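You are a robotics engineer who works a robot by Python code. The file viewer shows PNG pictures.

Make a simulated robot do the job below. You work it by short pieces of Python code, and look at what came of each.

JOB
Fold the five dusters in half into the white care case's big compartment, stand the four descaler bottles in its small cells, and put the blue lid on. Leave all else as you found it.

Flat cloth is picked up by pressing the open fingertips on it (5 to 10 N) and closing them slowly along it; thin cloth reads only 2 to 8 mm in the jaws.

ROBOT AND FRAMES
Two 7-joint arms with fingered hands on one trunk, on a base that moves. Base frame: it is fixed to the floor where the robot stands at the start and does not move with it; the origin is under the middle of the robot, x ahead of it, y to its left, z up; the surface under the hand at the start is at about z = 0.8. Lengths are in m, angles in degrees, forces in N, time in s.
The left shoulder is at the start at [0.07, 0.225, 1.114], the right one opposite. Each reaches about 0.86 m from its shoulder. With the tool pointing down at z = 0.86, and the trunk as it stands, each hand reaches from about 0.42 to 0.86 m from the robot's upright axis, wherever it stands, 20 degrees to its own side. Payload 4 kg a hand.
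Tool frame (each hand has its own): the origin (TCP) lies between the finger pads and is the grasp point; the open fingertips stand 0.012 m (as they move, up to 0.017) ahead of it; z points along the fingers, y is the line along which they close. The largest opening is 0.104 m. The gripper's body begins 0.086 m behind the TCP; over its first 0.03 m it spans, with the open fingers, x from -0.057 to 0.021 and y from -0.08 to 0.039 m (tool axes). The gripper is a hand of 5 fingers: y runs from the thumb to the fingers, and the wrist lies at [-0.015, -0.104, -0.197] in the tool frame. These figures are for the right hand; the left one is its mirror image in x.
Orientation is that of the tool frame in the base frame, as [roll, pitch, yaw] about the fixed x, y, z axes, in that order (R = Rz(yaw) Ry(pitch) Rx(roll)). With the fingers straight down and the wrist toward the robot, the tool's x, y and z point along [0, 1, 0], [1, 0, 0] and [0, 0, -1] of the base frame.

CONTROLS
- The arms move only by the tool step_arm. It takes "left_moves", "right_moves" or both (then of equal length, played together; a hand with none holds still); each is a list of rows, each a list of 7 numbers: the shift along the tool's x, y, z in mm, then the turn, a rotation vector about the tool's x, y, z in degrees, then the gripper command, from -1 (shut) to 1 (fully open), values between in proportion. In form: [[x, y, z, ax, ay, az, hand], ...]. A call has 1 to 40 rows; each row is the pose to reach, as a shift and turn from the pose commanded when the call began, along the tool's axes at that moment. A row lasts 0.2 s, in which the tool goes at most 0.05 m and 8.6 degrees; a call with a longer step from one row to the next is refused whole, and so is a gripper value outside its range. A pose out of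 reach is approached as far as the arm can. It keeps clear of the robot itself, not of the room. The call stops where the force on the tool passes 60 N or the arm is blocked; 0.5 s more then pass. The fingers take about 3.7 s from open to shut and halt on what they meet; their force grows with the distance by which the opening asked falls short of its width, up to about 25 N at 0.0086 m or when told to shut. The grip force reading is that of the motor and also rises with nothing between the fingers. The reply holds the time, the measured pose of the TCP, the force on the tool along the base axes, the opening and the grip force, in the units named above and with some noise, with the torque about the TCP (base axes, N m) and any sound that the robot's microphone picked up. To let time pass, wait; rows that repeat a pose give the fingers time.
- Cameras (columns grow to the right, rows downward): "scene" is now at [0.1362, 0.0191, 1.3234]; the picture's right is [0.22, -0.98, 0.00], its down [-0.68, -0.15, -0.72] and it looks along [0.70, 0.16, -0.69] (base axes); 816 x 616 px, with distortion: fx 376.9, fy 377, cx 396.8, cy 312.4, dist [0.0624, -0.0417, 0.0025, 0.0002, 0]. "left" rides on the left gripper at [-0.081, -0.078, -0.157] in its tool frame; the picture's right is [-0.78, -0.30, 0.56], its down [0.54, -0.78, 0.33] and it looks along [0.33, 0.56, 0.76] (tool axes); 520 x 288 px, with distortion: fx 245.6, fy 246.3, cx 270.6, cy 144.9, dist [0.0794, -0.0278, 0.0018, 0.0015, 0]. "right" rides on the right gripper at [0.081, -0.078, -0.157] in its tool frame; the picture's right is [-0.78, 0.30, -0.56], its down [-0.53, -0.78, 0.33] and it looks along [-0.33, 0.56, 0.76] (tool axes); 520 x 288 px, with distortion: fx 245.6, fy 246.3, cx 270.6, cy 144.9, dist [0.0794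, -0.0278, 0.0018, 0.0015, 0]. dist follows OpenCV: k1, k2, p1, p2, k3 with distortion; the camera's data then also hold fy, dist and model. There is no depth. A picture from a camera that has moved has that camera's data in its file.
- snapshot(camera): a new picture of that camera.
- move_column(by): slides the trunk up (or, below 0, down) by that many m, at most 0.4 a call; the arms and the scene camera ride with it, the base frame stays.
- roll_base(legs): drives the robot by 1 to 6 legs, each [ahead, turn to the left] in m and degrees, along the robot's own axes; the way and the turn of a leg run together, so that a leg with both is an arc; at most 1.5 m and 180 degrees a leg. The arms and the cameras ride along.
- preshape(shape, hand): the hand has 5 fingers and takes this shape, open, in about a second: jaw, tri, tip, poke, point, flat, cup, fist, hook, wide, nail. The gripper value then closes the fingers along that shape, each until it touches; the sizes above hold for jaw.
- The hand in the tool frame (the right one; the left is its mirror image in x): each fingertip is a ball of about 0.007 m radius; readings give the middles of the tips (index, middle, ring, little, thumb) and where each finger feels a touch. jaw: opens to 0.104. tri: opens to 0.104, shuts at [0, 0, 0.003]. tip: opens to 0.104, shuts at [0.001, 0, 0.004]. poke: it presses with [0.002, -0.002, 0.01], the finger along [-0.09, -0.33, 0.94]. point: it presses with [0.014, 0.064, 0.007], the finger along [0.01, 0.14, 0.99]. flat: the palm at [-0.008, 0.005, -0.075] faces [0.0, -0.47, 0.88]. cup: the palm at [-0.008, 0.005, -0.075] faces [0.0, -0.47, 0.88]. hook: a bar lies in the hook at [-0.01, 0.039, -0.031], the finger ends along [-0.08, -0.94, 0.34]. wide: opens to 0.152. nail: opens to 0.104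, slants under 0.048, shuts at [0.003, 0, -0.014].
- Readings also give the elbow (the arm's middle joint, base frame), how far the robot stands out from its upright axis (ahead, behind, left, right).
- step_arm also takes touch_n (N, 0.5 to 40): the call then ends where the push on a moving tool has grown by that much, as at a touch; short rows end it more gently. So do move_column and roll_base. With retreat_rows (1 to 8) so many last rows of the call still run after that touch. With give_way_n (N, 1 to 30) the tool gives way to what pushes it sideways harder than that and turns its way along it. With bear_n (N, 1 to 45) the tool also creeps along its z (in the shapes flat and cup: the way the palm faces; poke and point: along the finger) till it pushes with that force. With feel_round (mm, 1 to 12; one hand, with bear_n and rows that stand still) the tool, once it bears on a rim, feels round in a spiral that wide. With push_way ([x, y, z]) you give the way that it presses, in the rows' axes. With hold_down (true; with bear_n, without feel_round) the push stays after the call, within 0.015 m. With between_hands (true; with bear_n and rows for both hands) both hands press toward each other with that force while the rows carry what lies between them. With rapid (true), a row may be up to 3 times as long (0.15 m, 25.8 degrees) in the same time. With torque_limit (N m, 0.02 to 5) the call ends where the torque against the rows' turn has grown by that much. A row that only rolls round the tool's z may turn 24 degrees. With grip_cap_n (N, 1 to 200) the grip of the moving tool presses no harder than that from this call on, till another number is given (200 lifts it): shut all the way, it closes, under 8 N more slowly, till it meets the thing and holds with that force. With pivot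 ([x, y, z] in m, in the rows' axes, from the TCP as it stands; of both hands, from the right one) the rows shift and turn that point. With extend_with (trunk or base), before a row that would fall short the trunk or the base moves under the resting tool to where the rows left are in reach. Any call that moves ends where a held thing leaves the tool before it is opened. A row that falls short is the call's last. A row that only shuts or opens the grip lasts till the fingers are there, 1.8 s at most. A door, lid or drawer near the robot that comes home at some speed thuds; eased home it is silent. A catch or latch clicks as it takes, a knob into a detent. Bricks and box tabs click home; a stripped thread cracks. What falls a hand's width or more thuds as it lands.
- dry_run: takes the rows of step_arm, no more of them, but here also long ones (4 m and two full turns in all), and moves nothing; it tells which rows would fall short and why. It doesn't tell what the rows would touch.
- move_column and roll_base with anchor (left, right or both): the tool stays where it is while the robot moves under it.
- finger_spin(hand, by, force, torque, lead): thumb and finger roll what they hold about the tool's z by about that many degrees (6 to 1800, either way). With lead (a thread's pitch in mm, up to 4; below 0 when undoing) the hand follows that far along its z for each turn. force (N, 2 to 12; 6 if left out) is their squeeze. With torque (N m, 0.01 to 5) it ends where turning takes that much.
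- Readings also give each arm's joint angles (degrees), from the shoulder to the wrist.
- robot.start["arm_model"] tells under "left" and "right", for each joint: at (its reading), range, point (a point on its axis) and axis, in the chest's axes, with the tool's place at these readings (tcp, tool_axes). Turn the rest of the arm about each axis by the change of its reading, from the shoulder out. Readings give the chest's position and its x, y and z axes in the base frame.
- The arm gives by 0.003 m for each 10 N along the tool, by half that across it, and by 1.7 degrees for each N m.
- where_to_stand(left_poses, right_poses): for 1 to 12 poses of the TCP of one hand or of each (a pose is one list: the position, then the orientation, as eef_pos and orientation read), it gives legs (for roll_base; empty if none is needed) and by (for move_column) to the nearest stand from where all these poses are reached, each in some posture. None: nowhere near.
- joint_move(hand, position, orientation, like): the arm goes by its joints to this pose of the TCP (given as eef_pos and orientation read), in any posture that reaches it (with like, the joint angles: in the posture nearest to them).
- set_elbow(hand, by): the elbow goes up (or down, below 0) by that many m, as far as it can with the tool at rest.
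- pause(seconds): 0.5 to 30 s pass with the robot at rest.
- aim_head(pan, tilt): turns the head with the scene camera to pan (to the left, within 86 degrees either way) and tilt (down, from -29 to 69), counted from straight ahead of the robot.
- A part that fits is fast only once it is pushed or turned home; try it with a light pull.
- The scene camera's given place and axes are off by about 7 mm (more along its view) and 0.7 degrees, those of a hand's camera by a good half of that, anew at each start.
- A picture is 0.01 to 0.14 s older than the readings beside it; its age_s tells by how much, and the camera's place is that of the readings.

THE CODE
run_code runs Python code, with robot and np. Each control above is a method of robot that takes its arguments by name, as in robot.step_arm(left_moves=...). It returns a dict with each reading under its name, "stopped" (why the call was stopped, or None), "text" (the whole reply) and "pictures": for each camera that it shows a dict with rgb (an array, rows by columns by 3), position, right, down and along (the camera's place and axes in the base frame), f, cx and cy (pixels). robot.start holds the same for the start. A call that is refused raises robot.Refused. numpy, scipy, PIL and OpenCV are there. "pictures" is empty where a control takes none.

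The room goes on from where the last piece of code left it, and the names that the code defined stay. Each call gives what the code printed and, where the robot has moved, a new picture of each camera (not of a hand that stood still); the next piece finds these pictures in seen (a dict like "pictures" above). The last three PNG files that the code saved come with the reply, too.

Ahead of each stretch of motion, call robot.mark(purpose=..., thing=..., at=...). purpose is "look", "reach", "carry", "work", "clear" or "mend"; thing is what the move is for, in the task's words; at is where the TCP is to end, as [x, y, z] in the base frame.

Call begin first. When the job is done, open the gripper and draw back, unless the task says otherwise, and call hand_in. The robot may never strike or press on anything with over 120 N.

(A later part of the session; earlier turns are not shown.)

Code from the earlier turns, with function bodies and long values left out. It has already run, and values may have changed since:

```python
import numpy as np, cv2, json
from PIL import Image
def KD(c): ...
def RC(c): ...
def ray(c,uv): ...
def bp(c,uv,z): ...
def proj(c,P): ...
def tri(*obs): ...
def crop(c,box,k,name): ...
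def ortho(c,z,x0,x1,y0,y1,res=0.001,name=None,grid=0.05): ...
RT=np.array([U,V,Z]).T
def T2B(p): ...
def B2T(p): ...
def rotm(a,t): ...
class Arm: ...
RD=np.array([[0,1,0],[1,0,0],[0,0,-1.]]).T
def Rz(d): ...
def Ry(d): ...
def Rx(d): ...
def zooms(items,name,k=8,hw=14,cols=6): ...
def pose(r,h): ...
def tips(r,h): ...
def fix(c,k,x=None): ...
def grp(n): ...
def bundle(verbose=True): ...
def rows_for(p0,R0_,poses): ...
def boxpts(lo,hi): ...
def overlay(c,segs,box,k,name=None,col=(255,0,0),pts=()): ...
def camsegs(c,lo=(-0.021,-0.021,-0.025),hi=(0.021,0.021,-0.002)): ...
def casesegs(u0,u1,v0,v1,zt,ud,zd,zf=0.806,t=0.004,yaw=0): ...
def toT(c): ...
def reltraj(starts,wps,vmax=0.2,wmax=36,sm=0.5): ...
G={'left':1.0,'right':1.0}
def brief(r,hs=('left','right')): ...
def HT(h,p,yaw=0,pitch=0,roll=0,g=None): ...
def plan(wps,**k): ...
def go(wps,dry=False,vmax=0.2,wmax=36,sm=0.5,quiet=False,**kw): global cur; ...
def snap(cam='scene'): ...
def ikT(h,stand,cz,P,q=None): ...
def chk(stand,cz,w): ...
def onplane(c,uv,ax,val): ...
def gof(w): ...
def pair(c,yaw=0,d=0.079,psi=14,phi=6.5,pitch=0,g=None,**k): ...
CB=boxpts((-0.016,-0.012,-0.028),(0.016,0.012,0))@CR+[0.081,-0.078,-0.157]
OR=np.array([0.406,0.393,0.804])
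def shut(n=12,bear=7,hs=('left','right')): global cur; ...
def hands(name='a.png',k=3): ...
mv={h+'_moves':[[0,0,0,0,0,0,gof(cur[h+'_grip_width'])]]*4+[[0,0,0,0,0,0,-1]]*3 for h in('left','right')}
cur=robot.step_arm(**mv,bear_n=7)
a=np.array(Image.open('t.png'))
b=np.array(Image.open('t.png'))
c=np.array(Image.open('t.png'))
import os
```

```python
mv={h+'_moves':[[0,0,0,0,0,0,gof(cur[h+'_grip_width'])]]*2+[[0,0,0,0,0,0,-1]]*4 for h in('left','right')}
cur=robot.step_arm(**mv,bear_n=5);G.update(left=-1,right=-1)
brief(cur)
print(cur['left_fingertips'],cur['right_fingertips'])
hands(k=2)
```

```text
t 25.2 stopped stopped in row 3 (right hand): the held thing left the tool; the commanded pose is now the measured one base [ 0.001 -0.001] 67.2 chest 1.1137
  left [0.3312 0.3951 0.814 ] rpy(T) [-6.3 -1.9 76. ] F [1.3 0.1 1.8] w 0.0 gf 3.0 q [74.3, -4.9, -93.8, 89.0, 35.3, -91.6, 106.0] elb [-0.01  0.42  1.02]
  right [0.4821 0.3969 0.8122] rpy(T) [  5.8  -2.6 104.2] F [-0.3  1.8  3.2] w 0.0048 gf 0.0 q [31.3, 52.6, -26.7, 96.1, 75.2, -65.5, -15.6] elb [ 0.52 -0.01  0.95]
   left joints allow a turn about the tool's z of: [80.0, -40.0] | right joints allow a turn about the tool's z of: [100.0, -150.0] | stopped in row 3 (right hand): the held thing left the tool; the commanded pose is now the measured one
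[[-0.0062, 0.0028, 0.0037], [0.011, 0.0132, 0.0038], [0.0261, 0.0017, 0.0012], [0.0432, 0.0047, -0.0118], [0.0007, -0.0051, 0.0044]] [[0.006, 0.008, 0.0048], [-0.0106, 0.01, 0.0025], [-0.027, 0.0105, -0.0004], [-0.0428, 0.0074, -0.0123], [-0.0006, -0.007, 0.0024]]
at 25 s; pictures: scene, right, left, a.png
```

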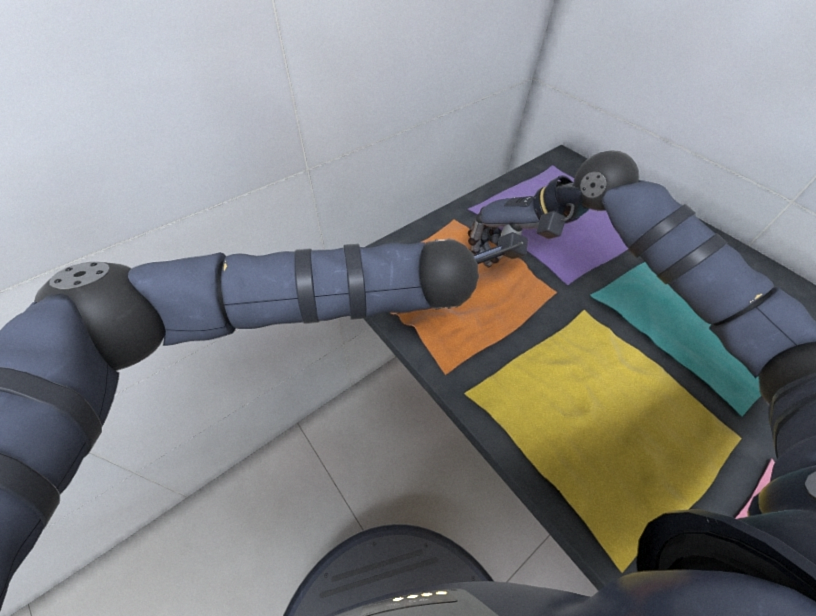

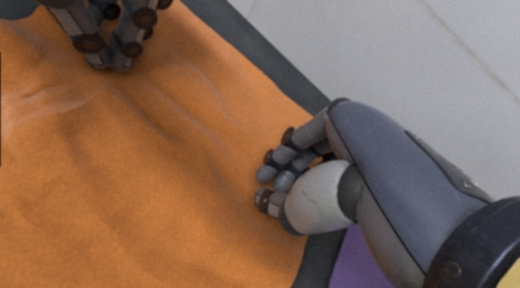

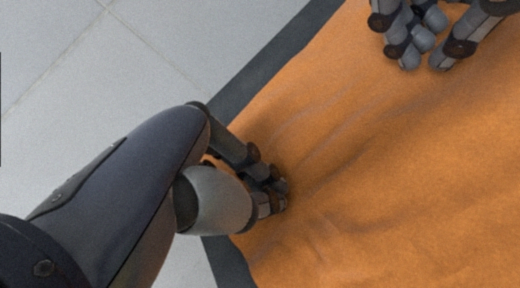

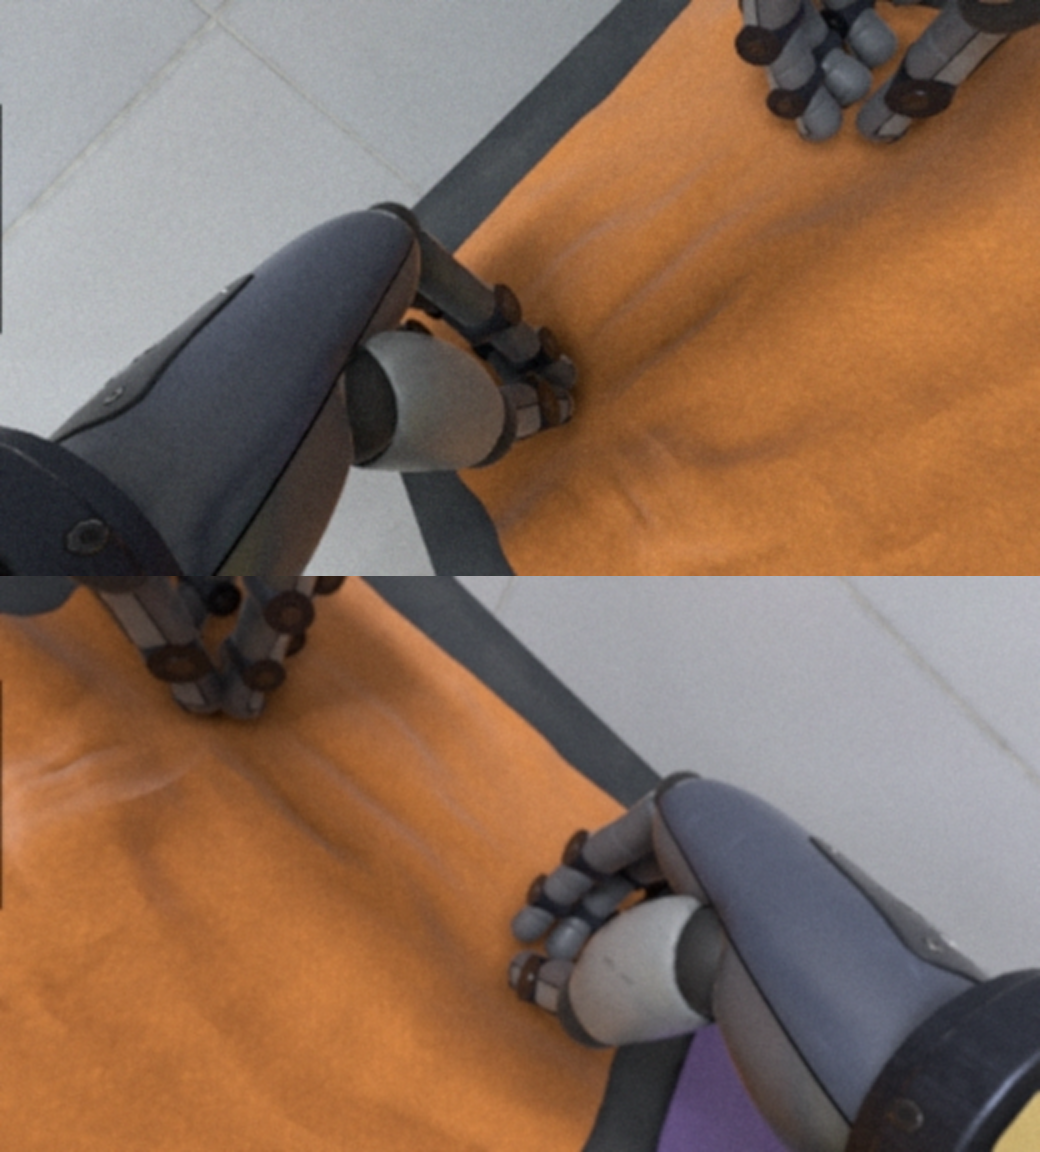

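```python
mv={h+'_moves':[[0,0,0,0,0,0,-1]]*2 for h in('left','right')}
cur=robot.step_arm(**mv);brief(cur)
print(cur['left_fingertips'],cur['right_fingertips'])
go([pair(OR+[0,0.002,0.04],90,pitch=-1.5)],vmax=0.06)
hands(k=2)
```

```text
t 26.1 stopped None base [ 0.001 -0.001] 67.2 chest 1.1137
  left [0.3309 0.3956 0.8128] rpy(T) [-6.3 -1.8 76.1] F [1.  0.5 0.1] w 0.0 gf 25.2 q [74.2, -4.9, -93.9, 89.0, 35.3, -91.5, 106.0] elb [-0.01  0.42  1.02]
  right [0.4828 0.3978 0.8125] rpy(T) [  5.8  -2.6 104.2] F [-0.2  2.5  3.2] w 0.0 gf 25.4 q [31.4, 52.6, -26.7, 96.0, 75.2, -65.5, -15.6] elb [ 0.52 -0.01  0.95]
   left joints allow a turn about the tool's z of: [80.0, -40.0] | right joints allow a turn about the tool's z of: [100.0, -150.0]
[[-0.0062, -0.0017, 0.0014], [0.0109, 0.012, 0.0029], [0.0269, 0.0019, 0.0001], [0.0432, 0.0047, -0.0118], [0.0035, 0.0064, -0.0015]] [[0.0077, 0.002, 0.0041], [-0.0116, 0.0062, 0.0031], [-0.0264, 0.0064, -0.0009], [-0.0416, 0.002, -0.0119], [-0.002, 0.0044, -0.0001]]
t 27.9 stopped None base [ 0.001 -0.001] 67.2 chest 1.1137
  left [0.3277 0.3944 0.844 ] rpy(T) [-6.3 -1.8 76.1] F [ 1.3  1.2 -1.5] w 0.0 gf 2.5 q [76.4, -4.3, -90.8, 91.7, 37.3, -94.8, 104.9] elb [-0.02  0.43  1.04]
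  right [0.4853 0.3943 0.8421] rpy(T) [  6.3  -1.4 103.8] F [ 0.   0.6 -1.6] w 0.0 gf 3.1 q [34.8, 53.6, -26.3, 97.1, 76.5, -70.1, -13.0] elb [ 0.53 -0.    0.96]
   left joints allow a turn about the tool's z of: [180.0, -50.0] | right joints allow a turn about the tool's z of: [180.0, -150.0]
at 28 s; pictures: scene, right, left, a.png
```

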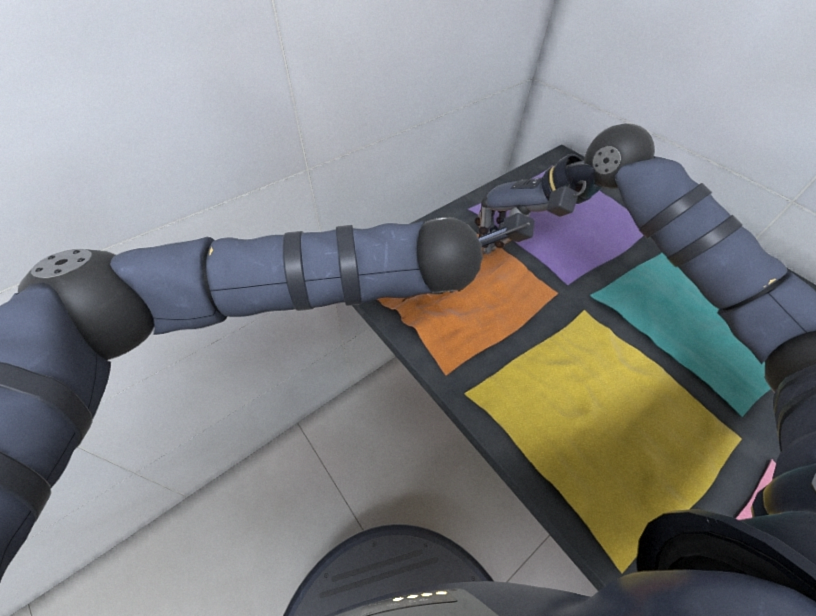

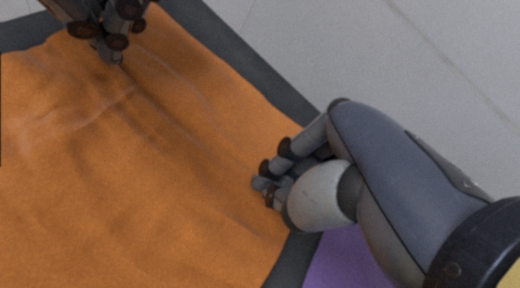

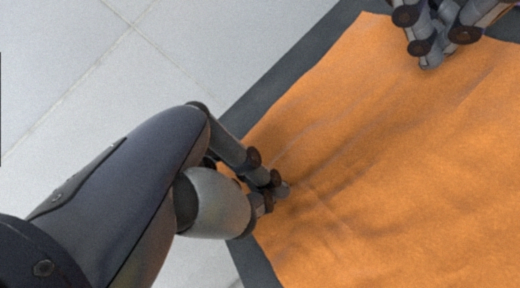

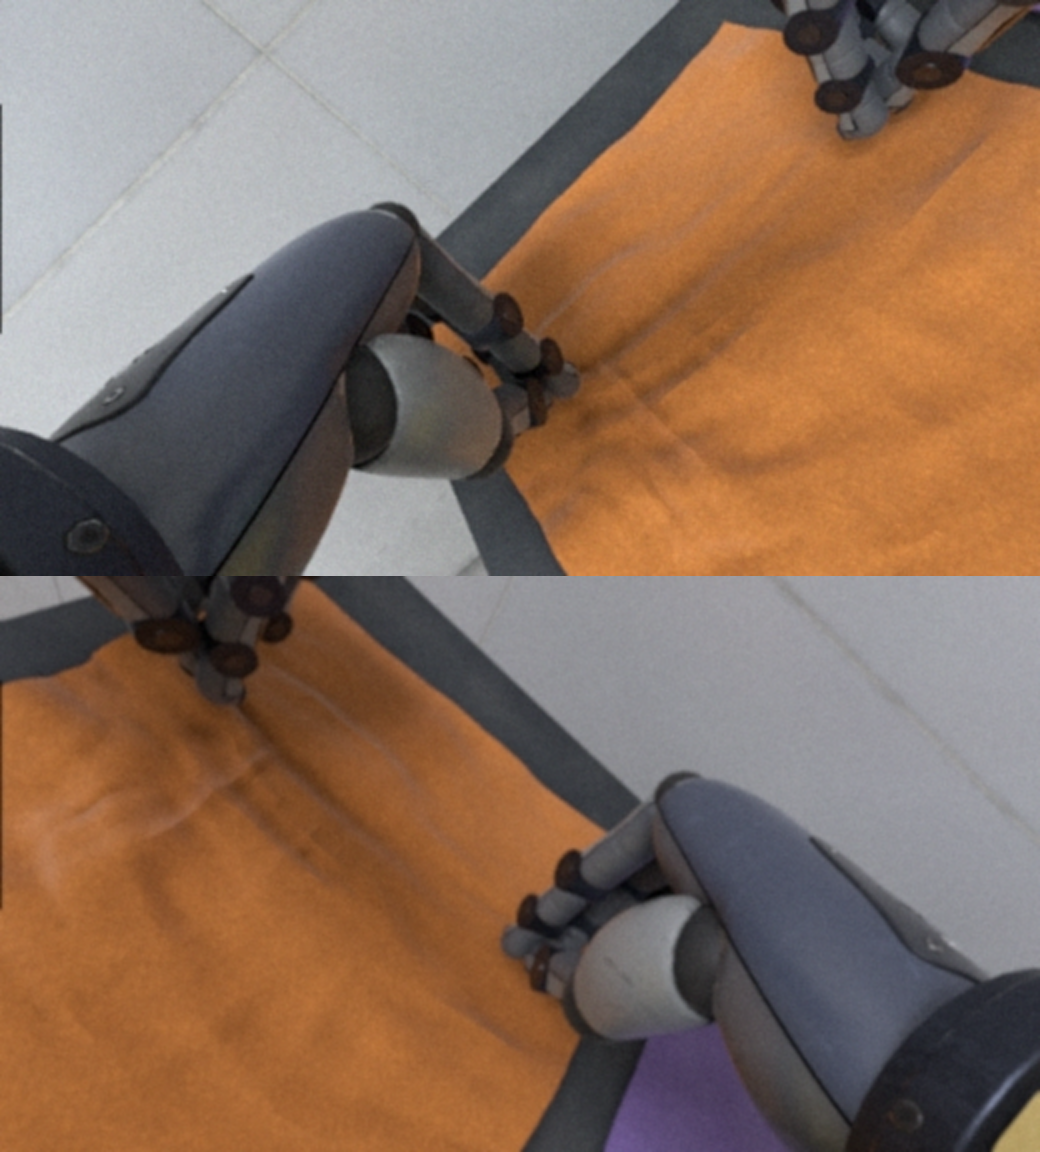

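```python
robot.mark(purpose="mend",thing="orange duster",at=list(T2B(OR+[0,0,0.012])))
PK=dict(d=0.103,psi=7,phi=0)
w=pair([0,0,0],0,**PK);print('camera gap',-2*B2T(w['right'][0]+CB@w['right'][1].T)[:,1].max())
OR=np.array([0.406,0.393,0.80])
go([pair(OR+[0,0,0.045],90,g=0.2,T=1.8,**PK),pair(OR+[0,0,0.022],90,g=1,T=1.5,pitch=-1,**PK)],sm=0.3)
print(cur['left_fingertips'],cur['right_fingertips'])
def orth3(u0,u1,v0,v1,z=0.803,res=0.0006,name='a.png',cams=('scene','left','right')):
    o=[]
    for cam in cams:
        ortho(toT(snap(cam)),z,u0,u1,v0,v1,res,name);o.append(np.array(Image.open(name)))
    Image.fromarray(np.hstack(o)).save(name)
orth3(0.24,0.58,0.22,0.58)
```

```text
camera gap 0.011188123326462641
t 32.2 stopped None base [ 0.001 -0.001] 67.2 chest 1.1139
  left [0.3032 0.3931 0.8219] rpy(T) [ 0.  -0.6 82.6] F [-0.6  0.2  0.8] w 0.096 gf 0.0 q [75.2, -6.3, -92.6, 89.0, 39.8, -101.7, 107.7] elb [-0.01  0.42  1.03]
  right [0.5086 0.3923 0.8217] rpy(T) [-0.1 -0.6 97.1] F [-1.7 -0.3 -0.7] w 0.1036 gf 0.0 q [31.9, 55.2, -27.5, 99.7, 66.0, -65.7, -6.2] elb [ 0.53 -0.02  0.96]
   left joints allow a turn about the tool's z of: [180.0, -40.0] | right joints allow a turn about the tool's z of: [90.0, -160.0]
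[[-0.0062, 0.0575, 0.0021], [0.0108, 0.0592, 0.0031], [0.0279, 0.0588, 0.0001], [0.0437, 0.0575, -0.0199], [-0.0003, -0.059, 0.0016]] [[0.005, 0.0591, 0.0031], [-0.0113, 0.0589, 0.0032], [-0.029, 0.0598, -0.0001], [-0.0425, 0.057, -0.0195], [-0.0004, -0.0591, 0.002]]
at 33 s; pictures: scene, right, left, a.png
```

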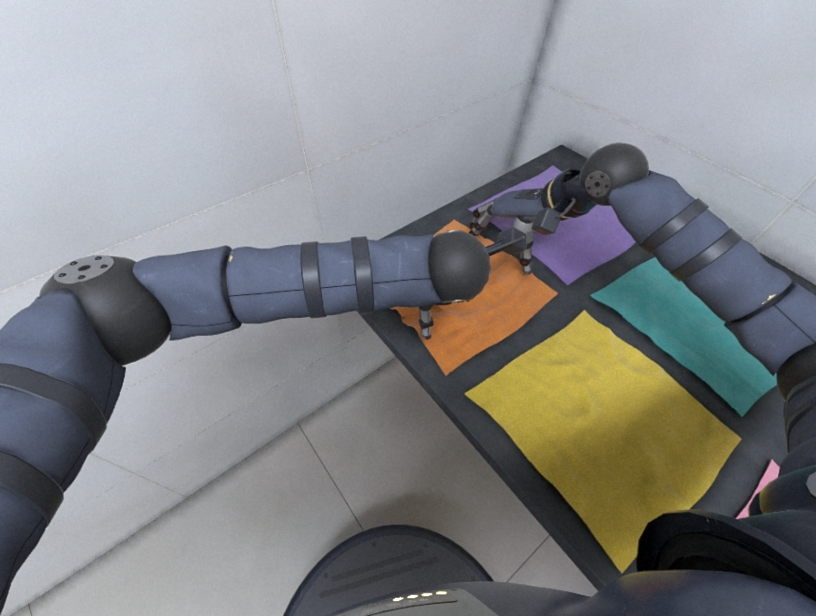

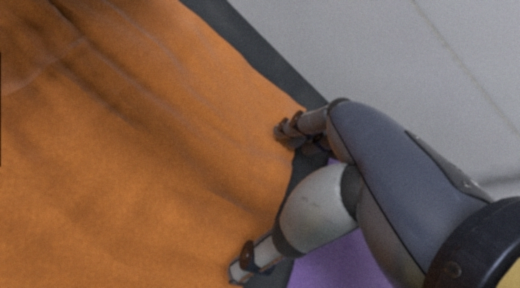

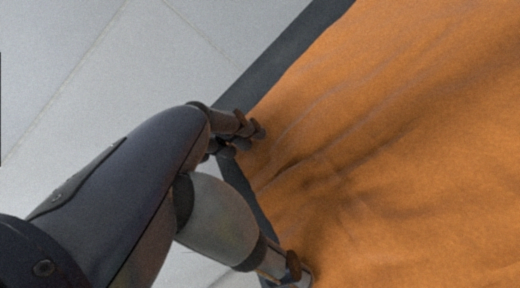

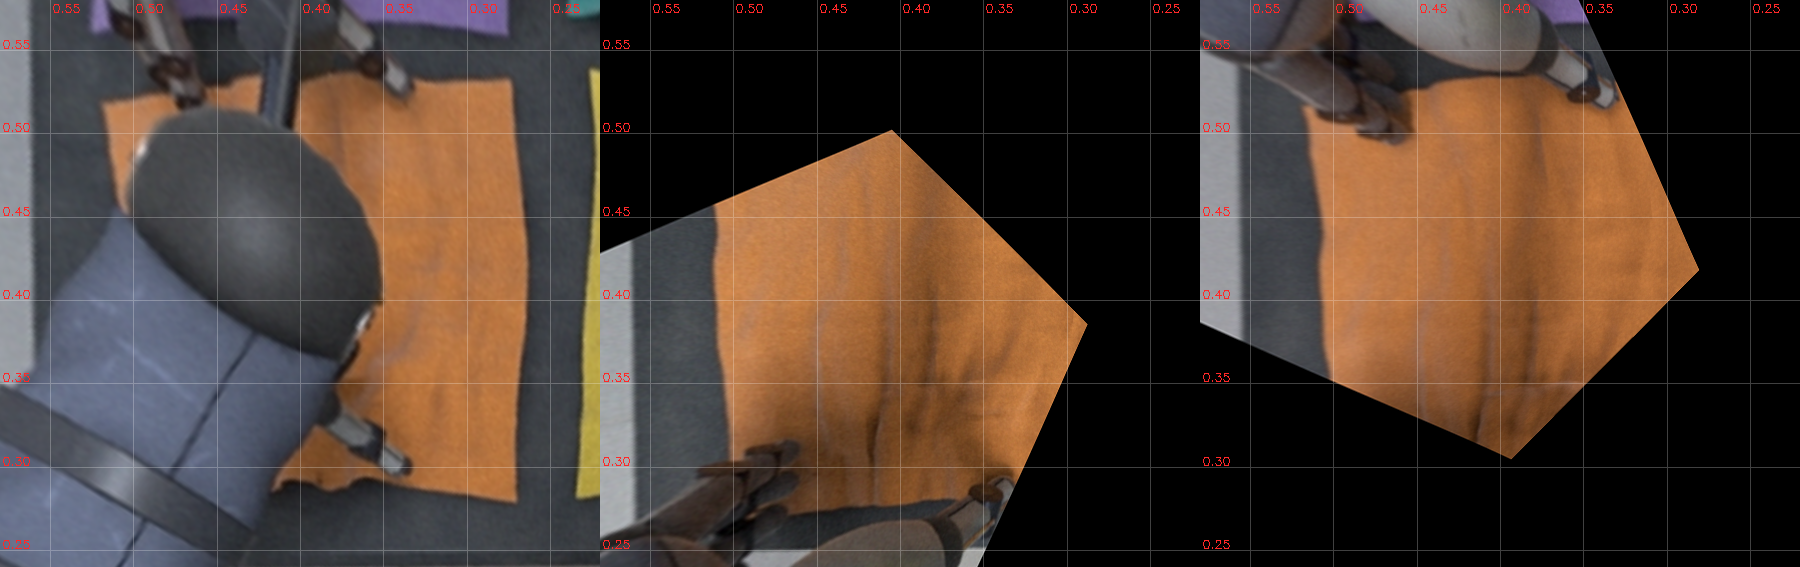

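```python
def diag(r,hs=('left','right')):
    for h in hs:
        p,R=pose(r,h);F=np.array(r[h+'_force'])@R;M=np.array(r[h+'_moment'])@R
        print('  ',h,'z %.4f'%p[2],'w',r[h+'_grip_width'],'gf',r[h+'_grasp_force'],'Ftool',np.round(F,1),'Mtool',np.round(M,2),'tip z',np.round(tips(r,h)[:,2],4),'y',np.array(r[h+'_fingertips'])[:,1],r.get(h+'_touch'))
OR=np.array([0.406,0.390,0.80])
w=pair(OR+[0,0,0.013],90,pitch=-1,T=0.4,**PK)
go([w,dict(w,T=1.0)],sm=0.2,bear_n=7,quiet=True);print(cur['stopped']);diag(cur)
def grip(ws,hs=('left','right'),**kw):
    global cur
    cur=robot.step_arm(**{h+'_moves':[[0,0,0,0,0,0,float(max(-1,gof(x)))] for x in ws] for h in hs},**kw)
    for h in hs:G[h]=max(-1,gof(ws[-1]))
    print(cur['t'],cur['stopped']);diag(cur,hs)
grip([0.098,0.092,0.086,0.08,0.074])
orth3(0.24,0.58,0.22,0.58)
```

```text
None
   left z 0.8104 w 0.0936 gf 0.1 Ftool [ 1.1 -0.4 -5.7] Mtool [-0.05 -0.11 -0.29] tip z [0.8097 0.8088 0.8118 0.8319 0.8077] y [ 0.0575  0.0592  0.0588  0.0575 -0.0605] None
   right z 0.8109 w 0.0964 gf 0.0 Ftool [-0.2  2.6 -5.9] Mtool [ 0.06  0.09 -0.15] tip z [0.8089 0.8089 0.8122 0.8316 0.8093] y [ 0.0591  0.0589  0.0598  0.057  -0.0597] None
44.0 None
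   left z 0.8112 w 0.0356 gf 6.5 Ftool [-2.   5.1 -6.1] Mtool [-0.42 -0.29 -0.17] tip z [0.8079 0.8088 0.8123 0.8242 0.8137] y [ 0.0247  0.0294  0.034   0.0353 -0.0057] None
   right z 0.8104 w 0.0336 gf 5.3 Ftool [-0.8  1.9 -6.4] Mtool [-0.39  0.03 -0.14] tip z [0.8094 0.8077 0.8119 0.8234 0.8123] y [ 0.0186  0.0251  0.0272  0.0295 -0.007 ] None
at 44 s; pictures: scene, right, left, a.png
```

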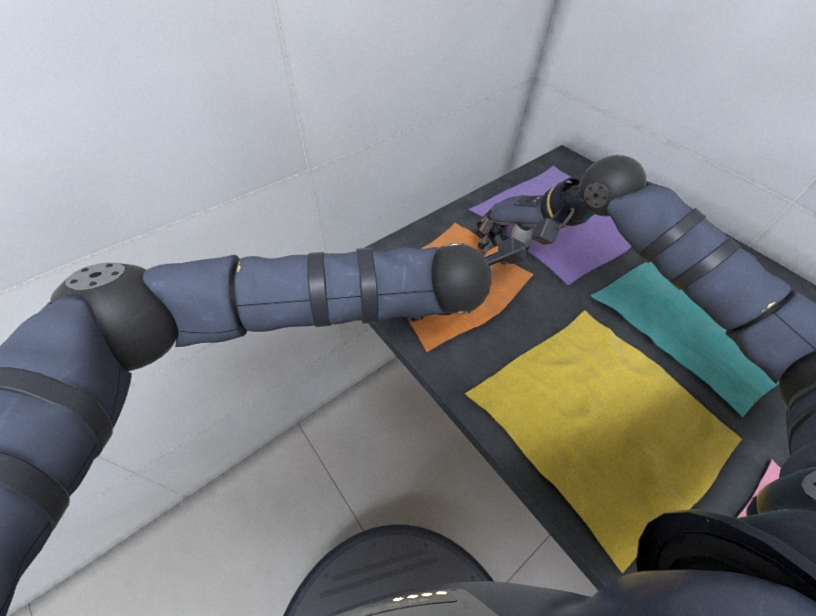

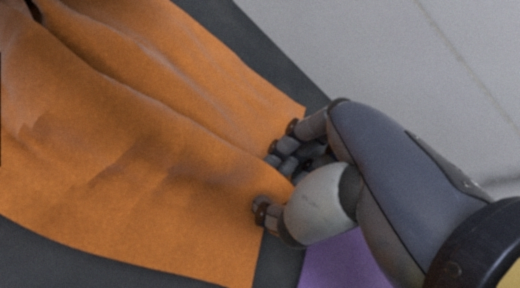

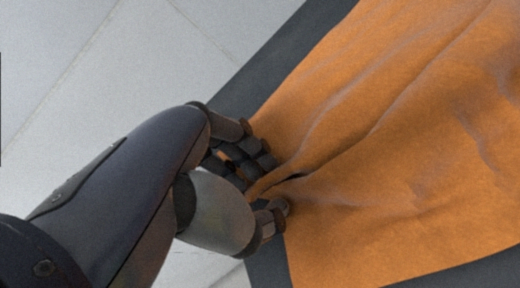

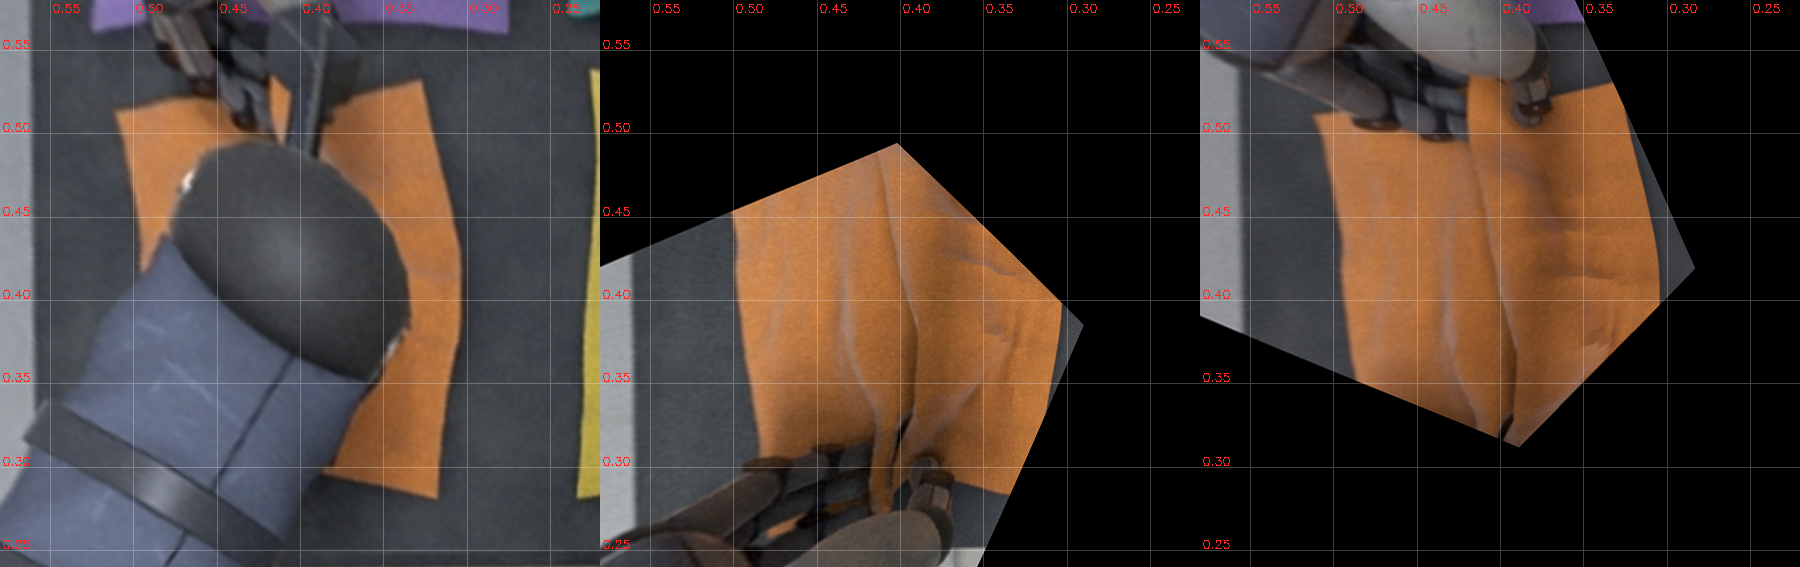

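```python
cur=robot.step_arm(**{h+'_moves':[[0,0,0,0,0,0,1]]*2 for h in('left','right')});G.update(left=1,right=1)
print(cur['t'],cur['stopped']);diag(cur)
orth3(0.24,0.58,0.22,0.58)
```

```text
47.6 None
   left z 0.8127 w 0.1024 gf 0.0 Ftool [-0.8  0.7 -0.1] Mtool [ 0.15 -0.04 -0.08] tip z [0.8102 0.8104 0.8146 0.8326 0.8101] y [ 0.0562  0.0587  0.0604  0.0533 -0.0604] None
   right z 0.8131 w 0.1012 gf 0.1 Ftool [-0.7 -0.9 -0.7] Mtool [-0.15  0.07 -0.24] tip z [0.8124 0.8109 0.8154 0.8327 0.809 ] y [ 0.0591  0.0587  0.0606  0.0552 -0.0603] None
at 48 s; pictures: scene, right, left, a.png
```

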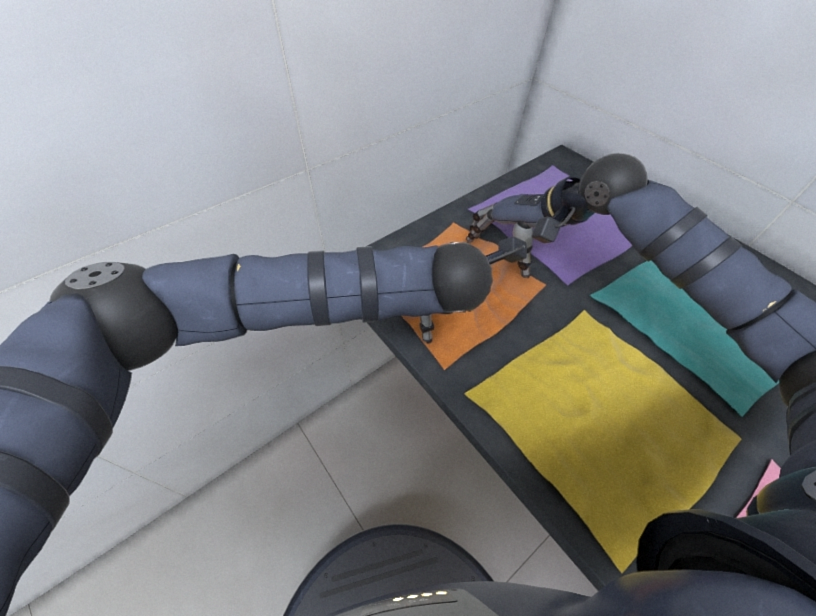

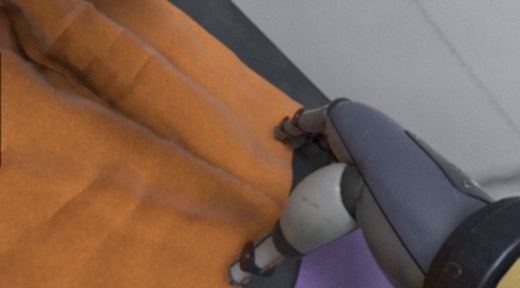

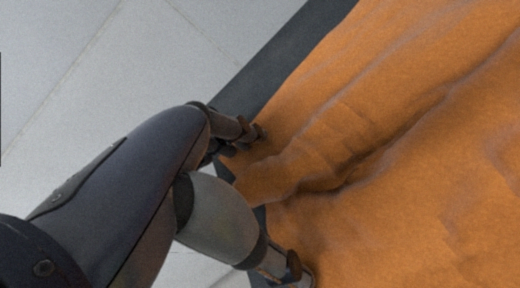

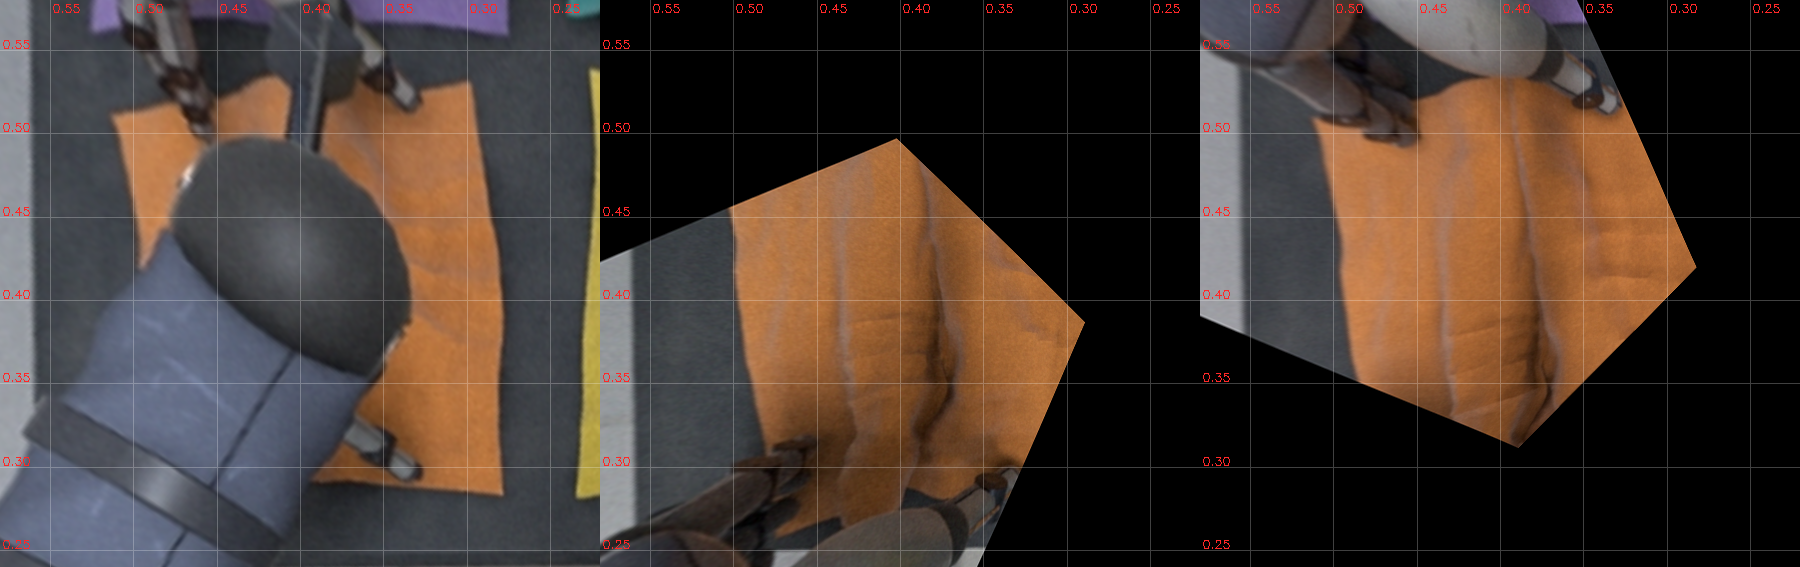

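```python
def one(h,p,yaw,psi=0,pitch=0,phi=0,g=None):
    sg=1 if h=='left' else -1
    return (T2B(p),RT@Rz(yaw)@Ry(pitch)@Rz(-sg*psi)@RD@Ry(-sg*phi),g)
pl=B2T(pose(cur,'left')[0]);pr=B2T(pose(cur,'right')[0])
def W(dl,dr,z,**k): return dict(left=one('left',[pl[0],pl[1]+dl,z],90,7,7),right=one('right',[pr[0],pr[1]+dr,z],90,7,7),**k)
go([W(0,0,0.818,T=0.6),W(0,0,0.818,T=0.6),W(0.048,0.026,0.818,v=0.04)],sm=0.3,bear_n=5,quiet=True);print(cur['stopped']);diag(cur)
pl=B2T(pose(cur,'left')[0]);pr=B2T(pose(cur,'right')[0])
go([W(0,0,0.85),pair([0.406,0.403,0.865],90,**PK)],vmax=0.1,quiet=True)
orth3(0.24,0.58,0.22,0.58)
```

```text
None
   left z 0.8184 w 0.1032 gf 0.1 Ftool [-1.2 -5.7 -7.5] Mtool [-0.41 -0.03 -0.08] tip z [0.8093 0.8077 0.8112 0.8293 0.8246] y [ 0.0571  0.0636  0.0604  0.0549 -0.0604] None
   right z 0.8197 w 0.1016 gf 0.0 Ftool [-0.3 -5.6 -6.2] Mtool [-0.49 -0.07 -0.2 ] tip z [0.8097 0.8094 0.8118 0.8296 0.8253] y [ 0.0591  0.0613  0.0606  0.0552 -0.0603] None
at 53 s; pictures: scene, right, left, a.png
```

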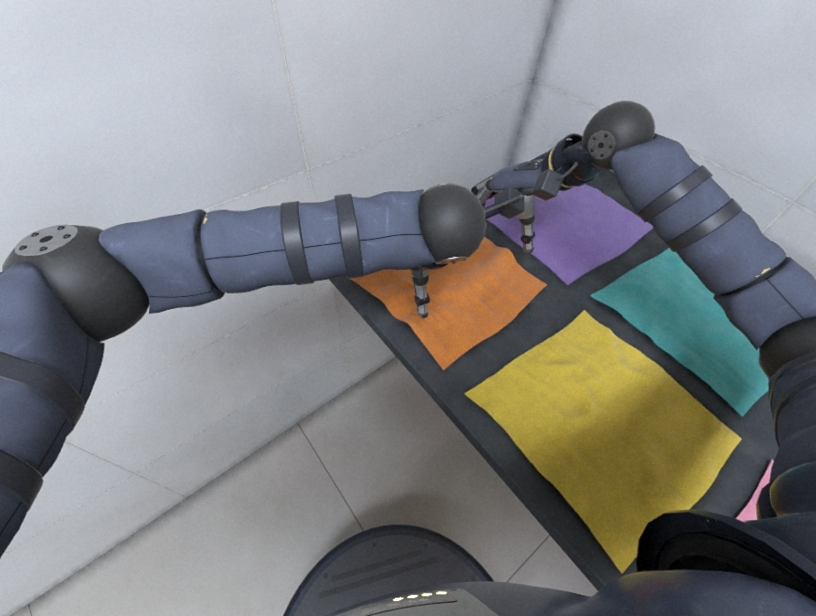

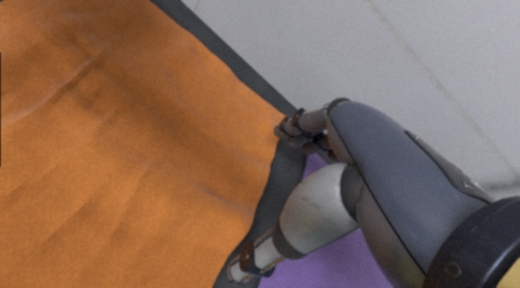

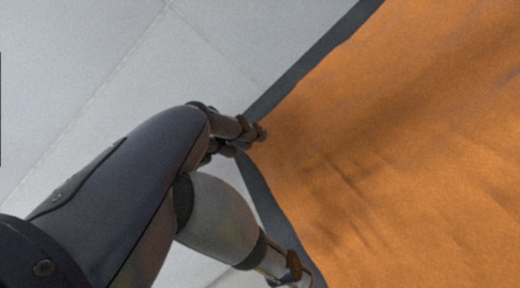

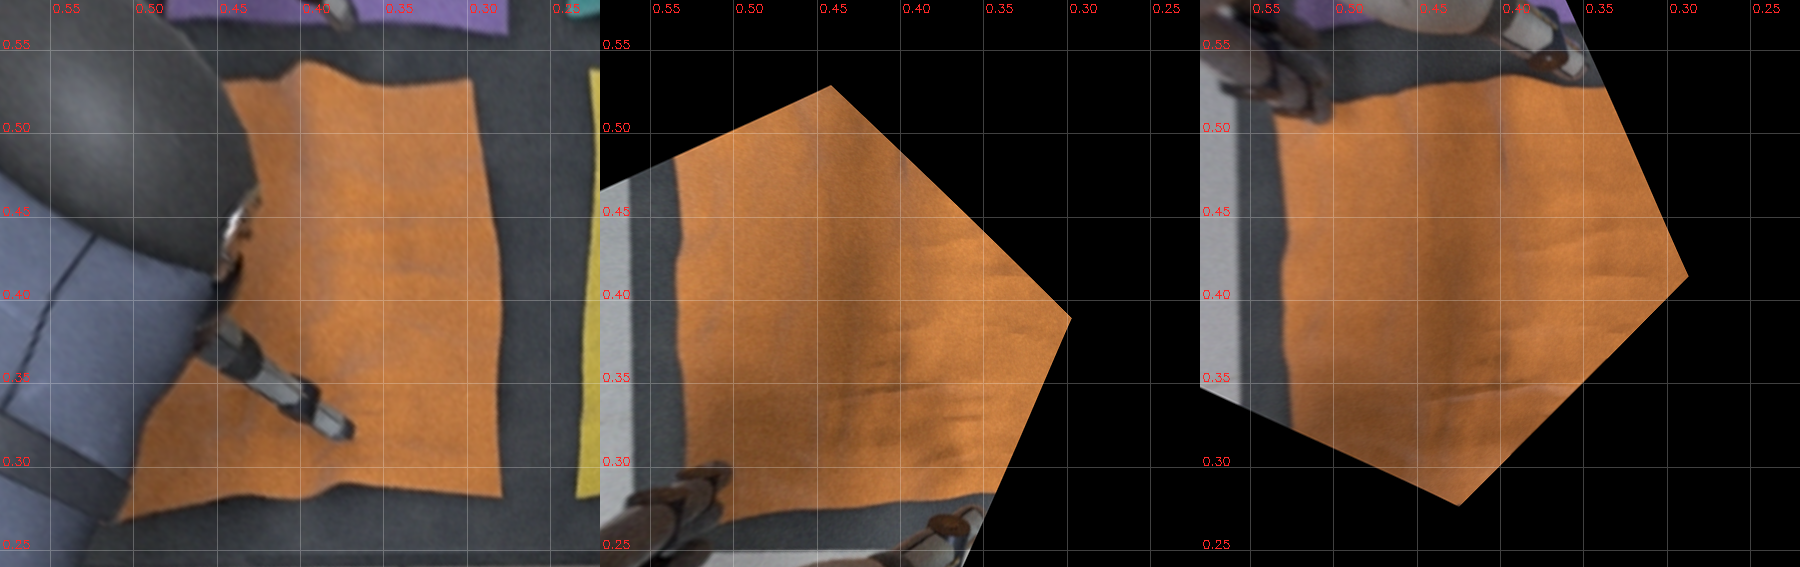

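```python
for h in('left','right'):
    cur=robot.preshape(shape='tip',hand=h)
print(cur['left_fingertips'],cur['right_fingertips'],cur['left_grip_width'])
PK=dict(d=0.098,psi=4,phi=4.5)
w=pair([0,0,0],0,**PK);print('camera gap',-2*B2T(w['right'][0]+CB@w['right'][1].T)[:,1].max())
OR=np.array([0.4035,0.409,0.80]);OY=93
go([pair(OR+[0,0,0.02],OY,g=gof(0.066),T=1.4,pitch=-1,**PK)],sm=0.3)
diag(cur);print(cur['left_fingertips'],cur['right_fingertips'])
hands(k=2)
```

```text
[[0.0, 0.0579, 0.0017], [0.0086, -0.0043, -0.0468], [0.0253, -0.0069, -0.055], [0.0361, -0.0084, -0.0621], [0.0003, -0.0597, 0.0013]] [[0.0006, 0.0568, 0.0026], [-0.009, -0.0045, -0.0456], [-0.0255, -0.0073, -0.0532], [-0.0359, -0.0084, -0.0565], [0.0004, -0.0587, 0.0021]] 0.104
camera gap 0.018600245768492323
t 57.4 stopped None base [ 0.001 -0.001] 67.2 chest 1.1142
  left [0.3048 0.4037 0.8201] rpy(T) [-4.1 -0.8 89. ] F [-0.9  0.8  0.3] w 0.0664 gf 0.1 q [75.9, -5.7, -93.7, 88.4, 40.3, -100.7, 115.3] elb [-0.01  0.42  1.03]
  right [0.5009 0.4144 0.8196] rpy(T) [ 4.5 -1.1 97.1] F [ 0.4 -0.6  0.9] w 0.0624 gf 0.0 q [34.8, 50.7, -27.6, 94.0, 68.5, -67.2, -8.2] elb [0.52 0.01 0.95]
   left joints allow a turn about the tool's z of: [90.0, -50.0] | right joints allow a turn about the tool's z of: [180.0, -150.0]
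   left z 0.8201 w 0.0664 gf 0.1 Ftool [ 0.9  0.7 -0.4] Mtool [ 0.31 -0.01  0.02] tip z [0.8166 0.8661 0.8729 0.8802 0.8167] y [ 0.0372 -0.0043 -0.0074 -0.0083 -0.0401] None
   right z 0.8196 w 0.0624 gf 0.0 Ftool [-0.3 -0.6 -0.9] Mtool [ 0.02  0.13 -0.31] tip z [0.8161 0.8662 0.8733 0.8779 0.8156] y [ 0.0364 -0.0038 -0.0073 -0.0085 -0.0395] None
[[-0.0006, 0.0372, 0.0041], [0.0086, -0.0043, -0.0468], [0.0244, -0.0074, -0.0548], [0.0365, -0.0083, -0.063], [-0.0001, -0.0401, 0.0029]] [[0.0, 0.0364, 0.0042], [-0.009, -0.0038, -0.0475], [-0.0248, -0.0073, -0.056], [-0.0357, -0.0085, -0.0615], [0.0002, -0.0395, 0.0033]]
at 58 s; pictures: scene, right, left, a.png
```

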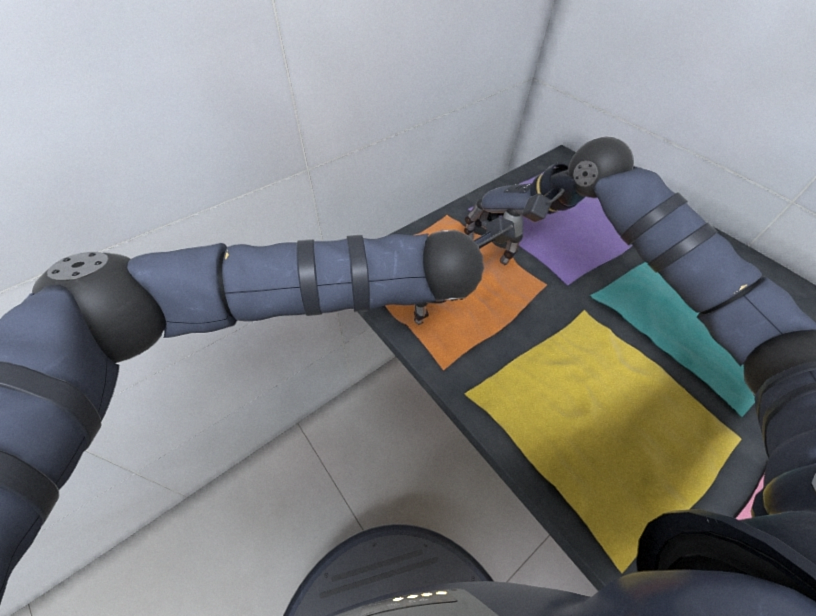

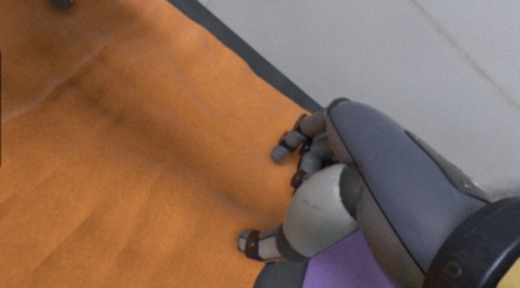

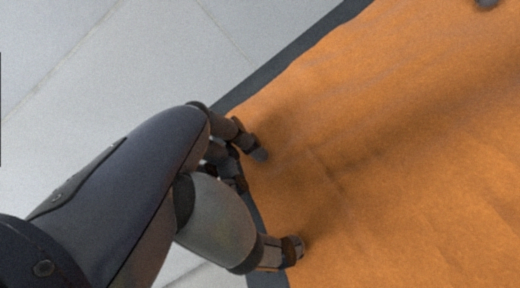

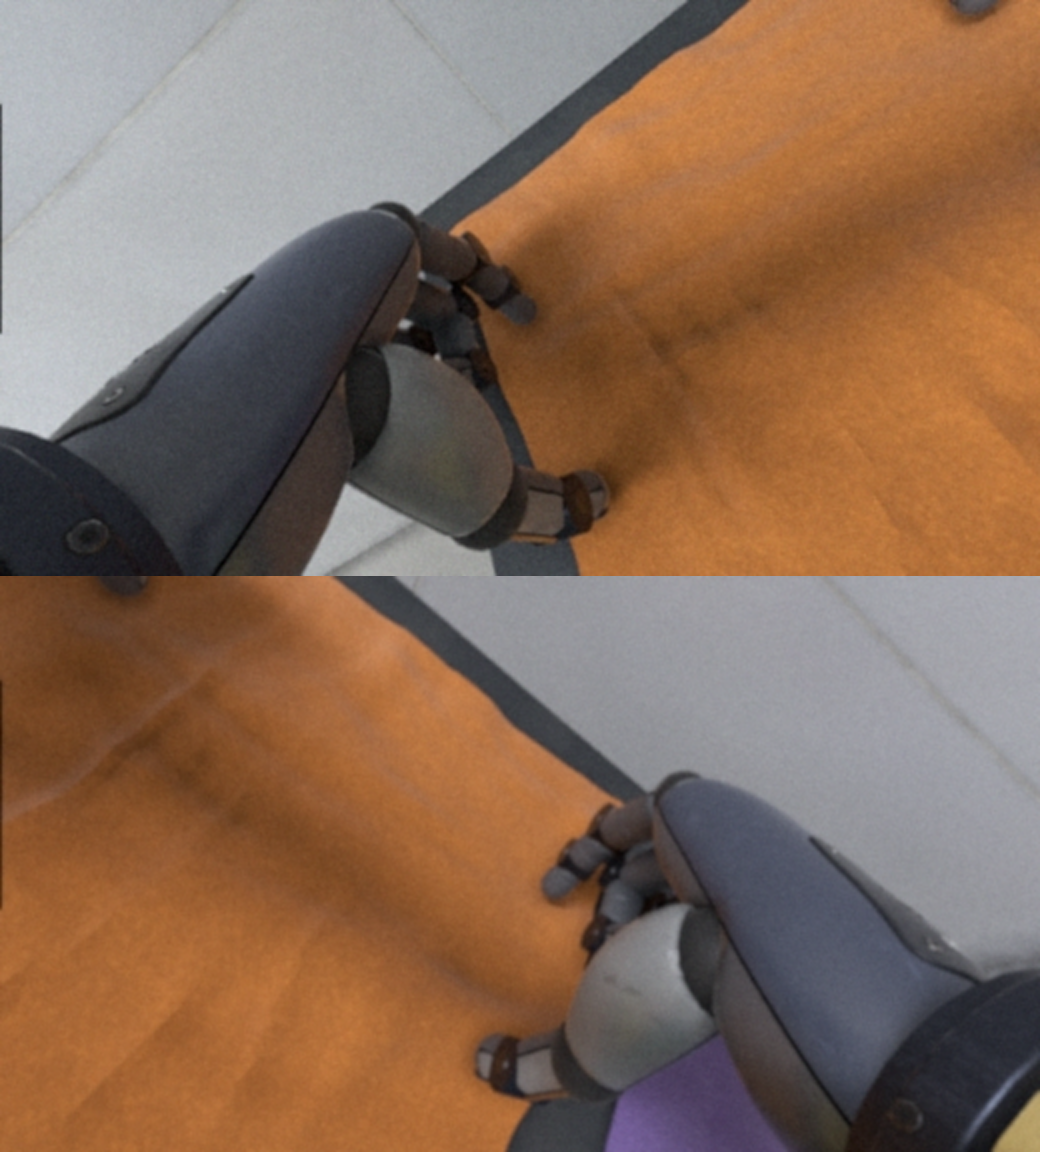

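```python
robot.mark(purpose="work",thing="orange duster",at=list(T2B(OR+[0,0,0.012])))
w=pair(OR+[0,0,0.013],OY,pitch=-1,T=0.3,**PK)
go([w,dict(w,T=0.9)],sm=0.2,bear_n=6,quiet=True);print(cur['stopped']);diag(cur)
grip([0.04])
orth3(0.24,0.58,0.22,0.58)
```

```text
None
   left z 0.8121 w 0.0644 gf 0.0 Ftool [-1.4  0.5 -5.2] Mtool [ 0.38  0.05 -0.24] tip z [0.8085 0.858  0.8651 0.8705 0.8095] y [ 0.0401 -0.0043 -0.0067 -0.0082 -0.0416] None
   right z 0.8117 w 0.0632 gf 0.1 Ftool [ 0.3  0.4 -4.2] Mtool [ 0.3  -0.02 -0.34] tip z [0.808  0.8583 0.8645 0.8692 0.8094] y [ 0.0395 -0.0038 -0.0073 -0.0081 -0.0416] None
61.2 stopped in row 1 (right hand): the held thing left the tool; the commanded pose is now the measured one
   left z 0.8131 w 0.04 gf 0.1 Ftool [-1.1  0.9 -1.9] Mtool [-0.14 -0.03  0.05] tip z [0.8097 0.859  0.8663 0.8725 0.8096] y [ 0.027  -0.0043 -0.0069 -0.0087 -0.029 ] None
   right z 0.8136 w 0.0504 gf 0.1 Ftool [-0.9  1.4 -1.7] Mtool [-0.02  0.31 -0.15] tip z [0.8099 0.8601 0.8659 0.8717 0.8091] y [ 0.0278 -0.0038 -0.0075 -0.0088 -0.0358] None
at 61 s; pictures: scene, right, left, a.png
```

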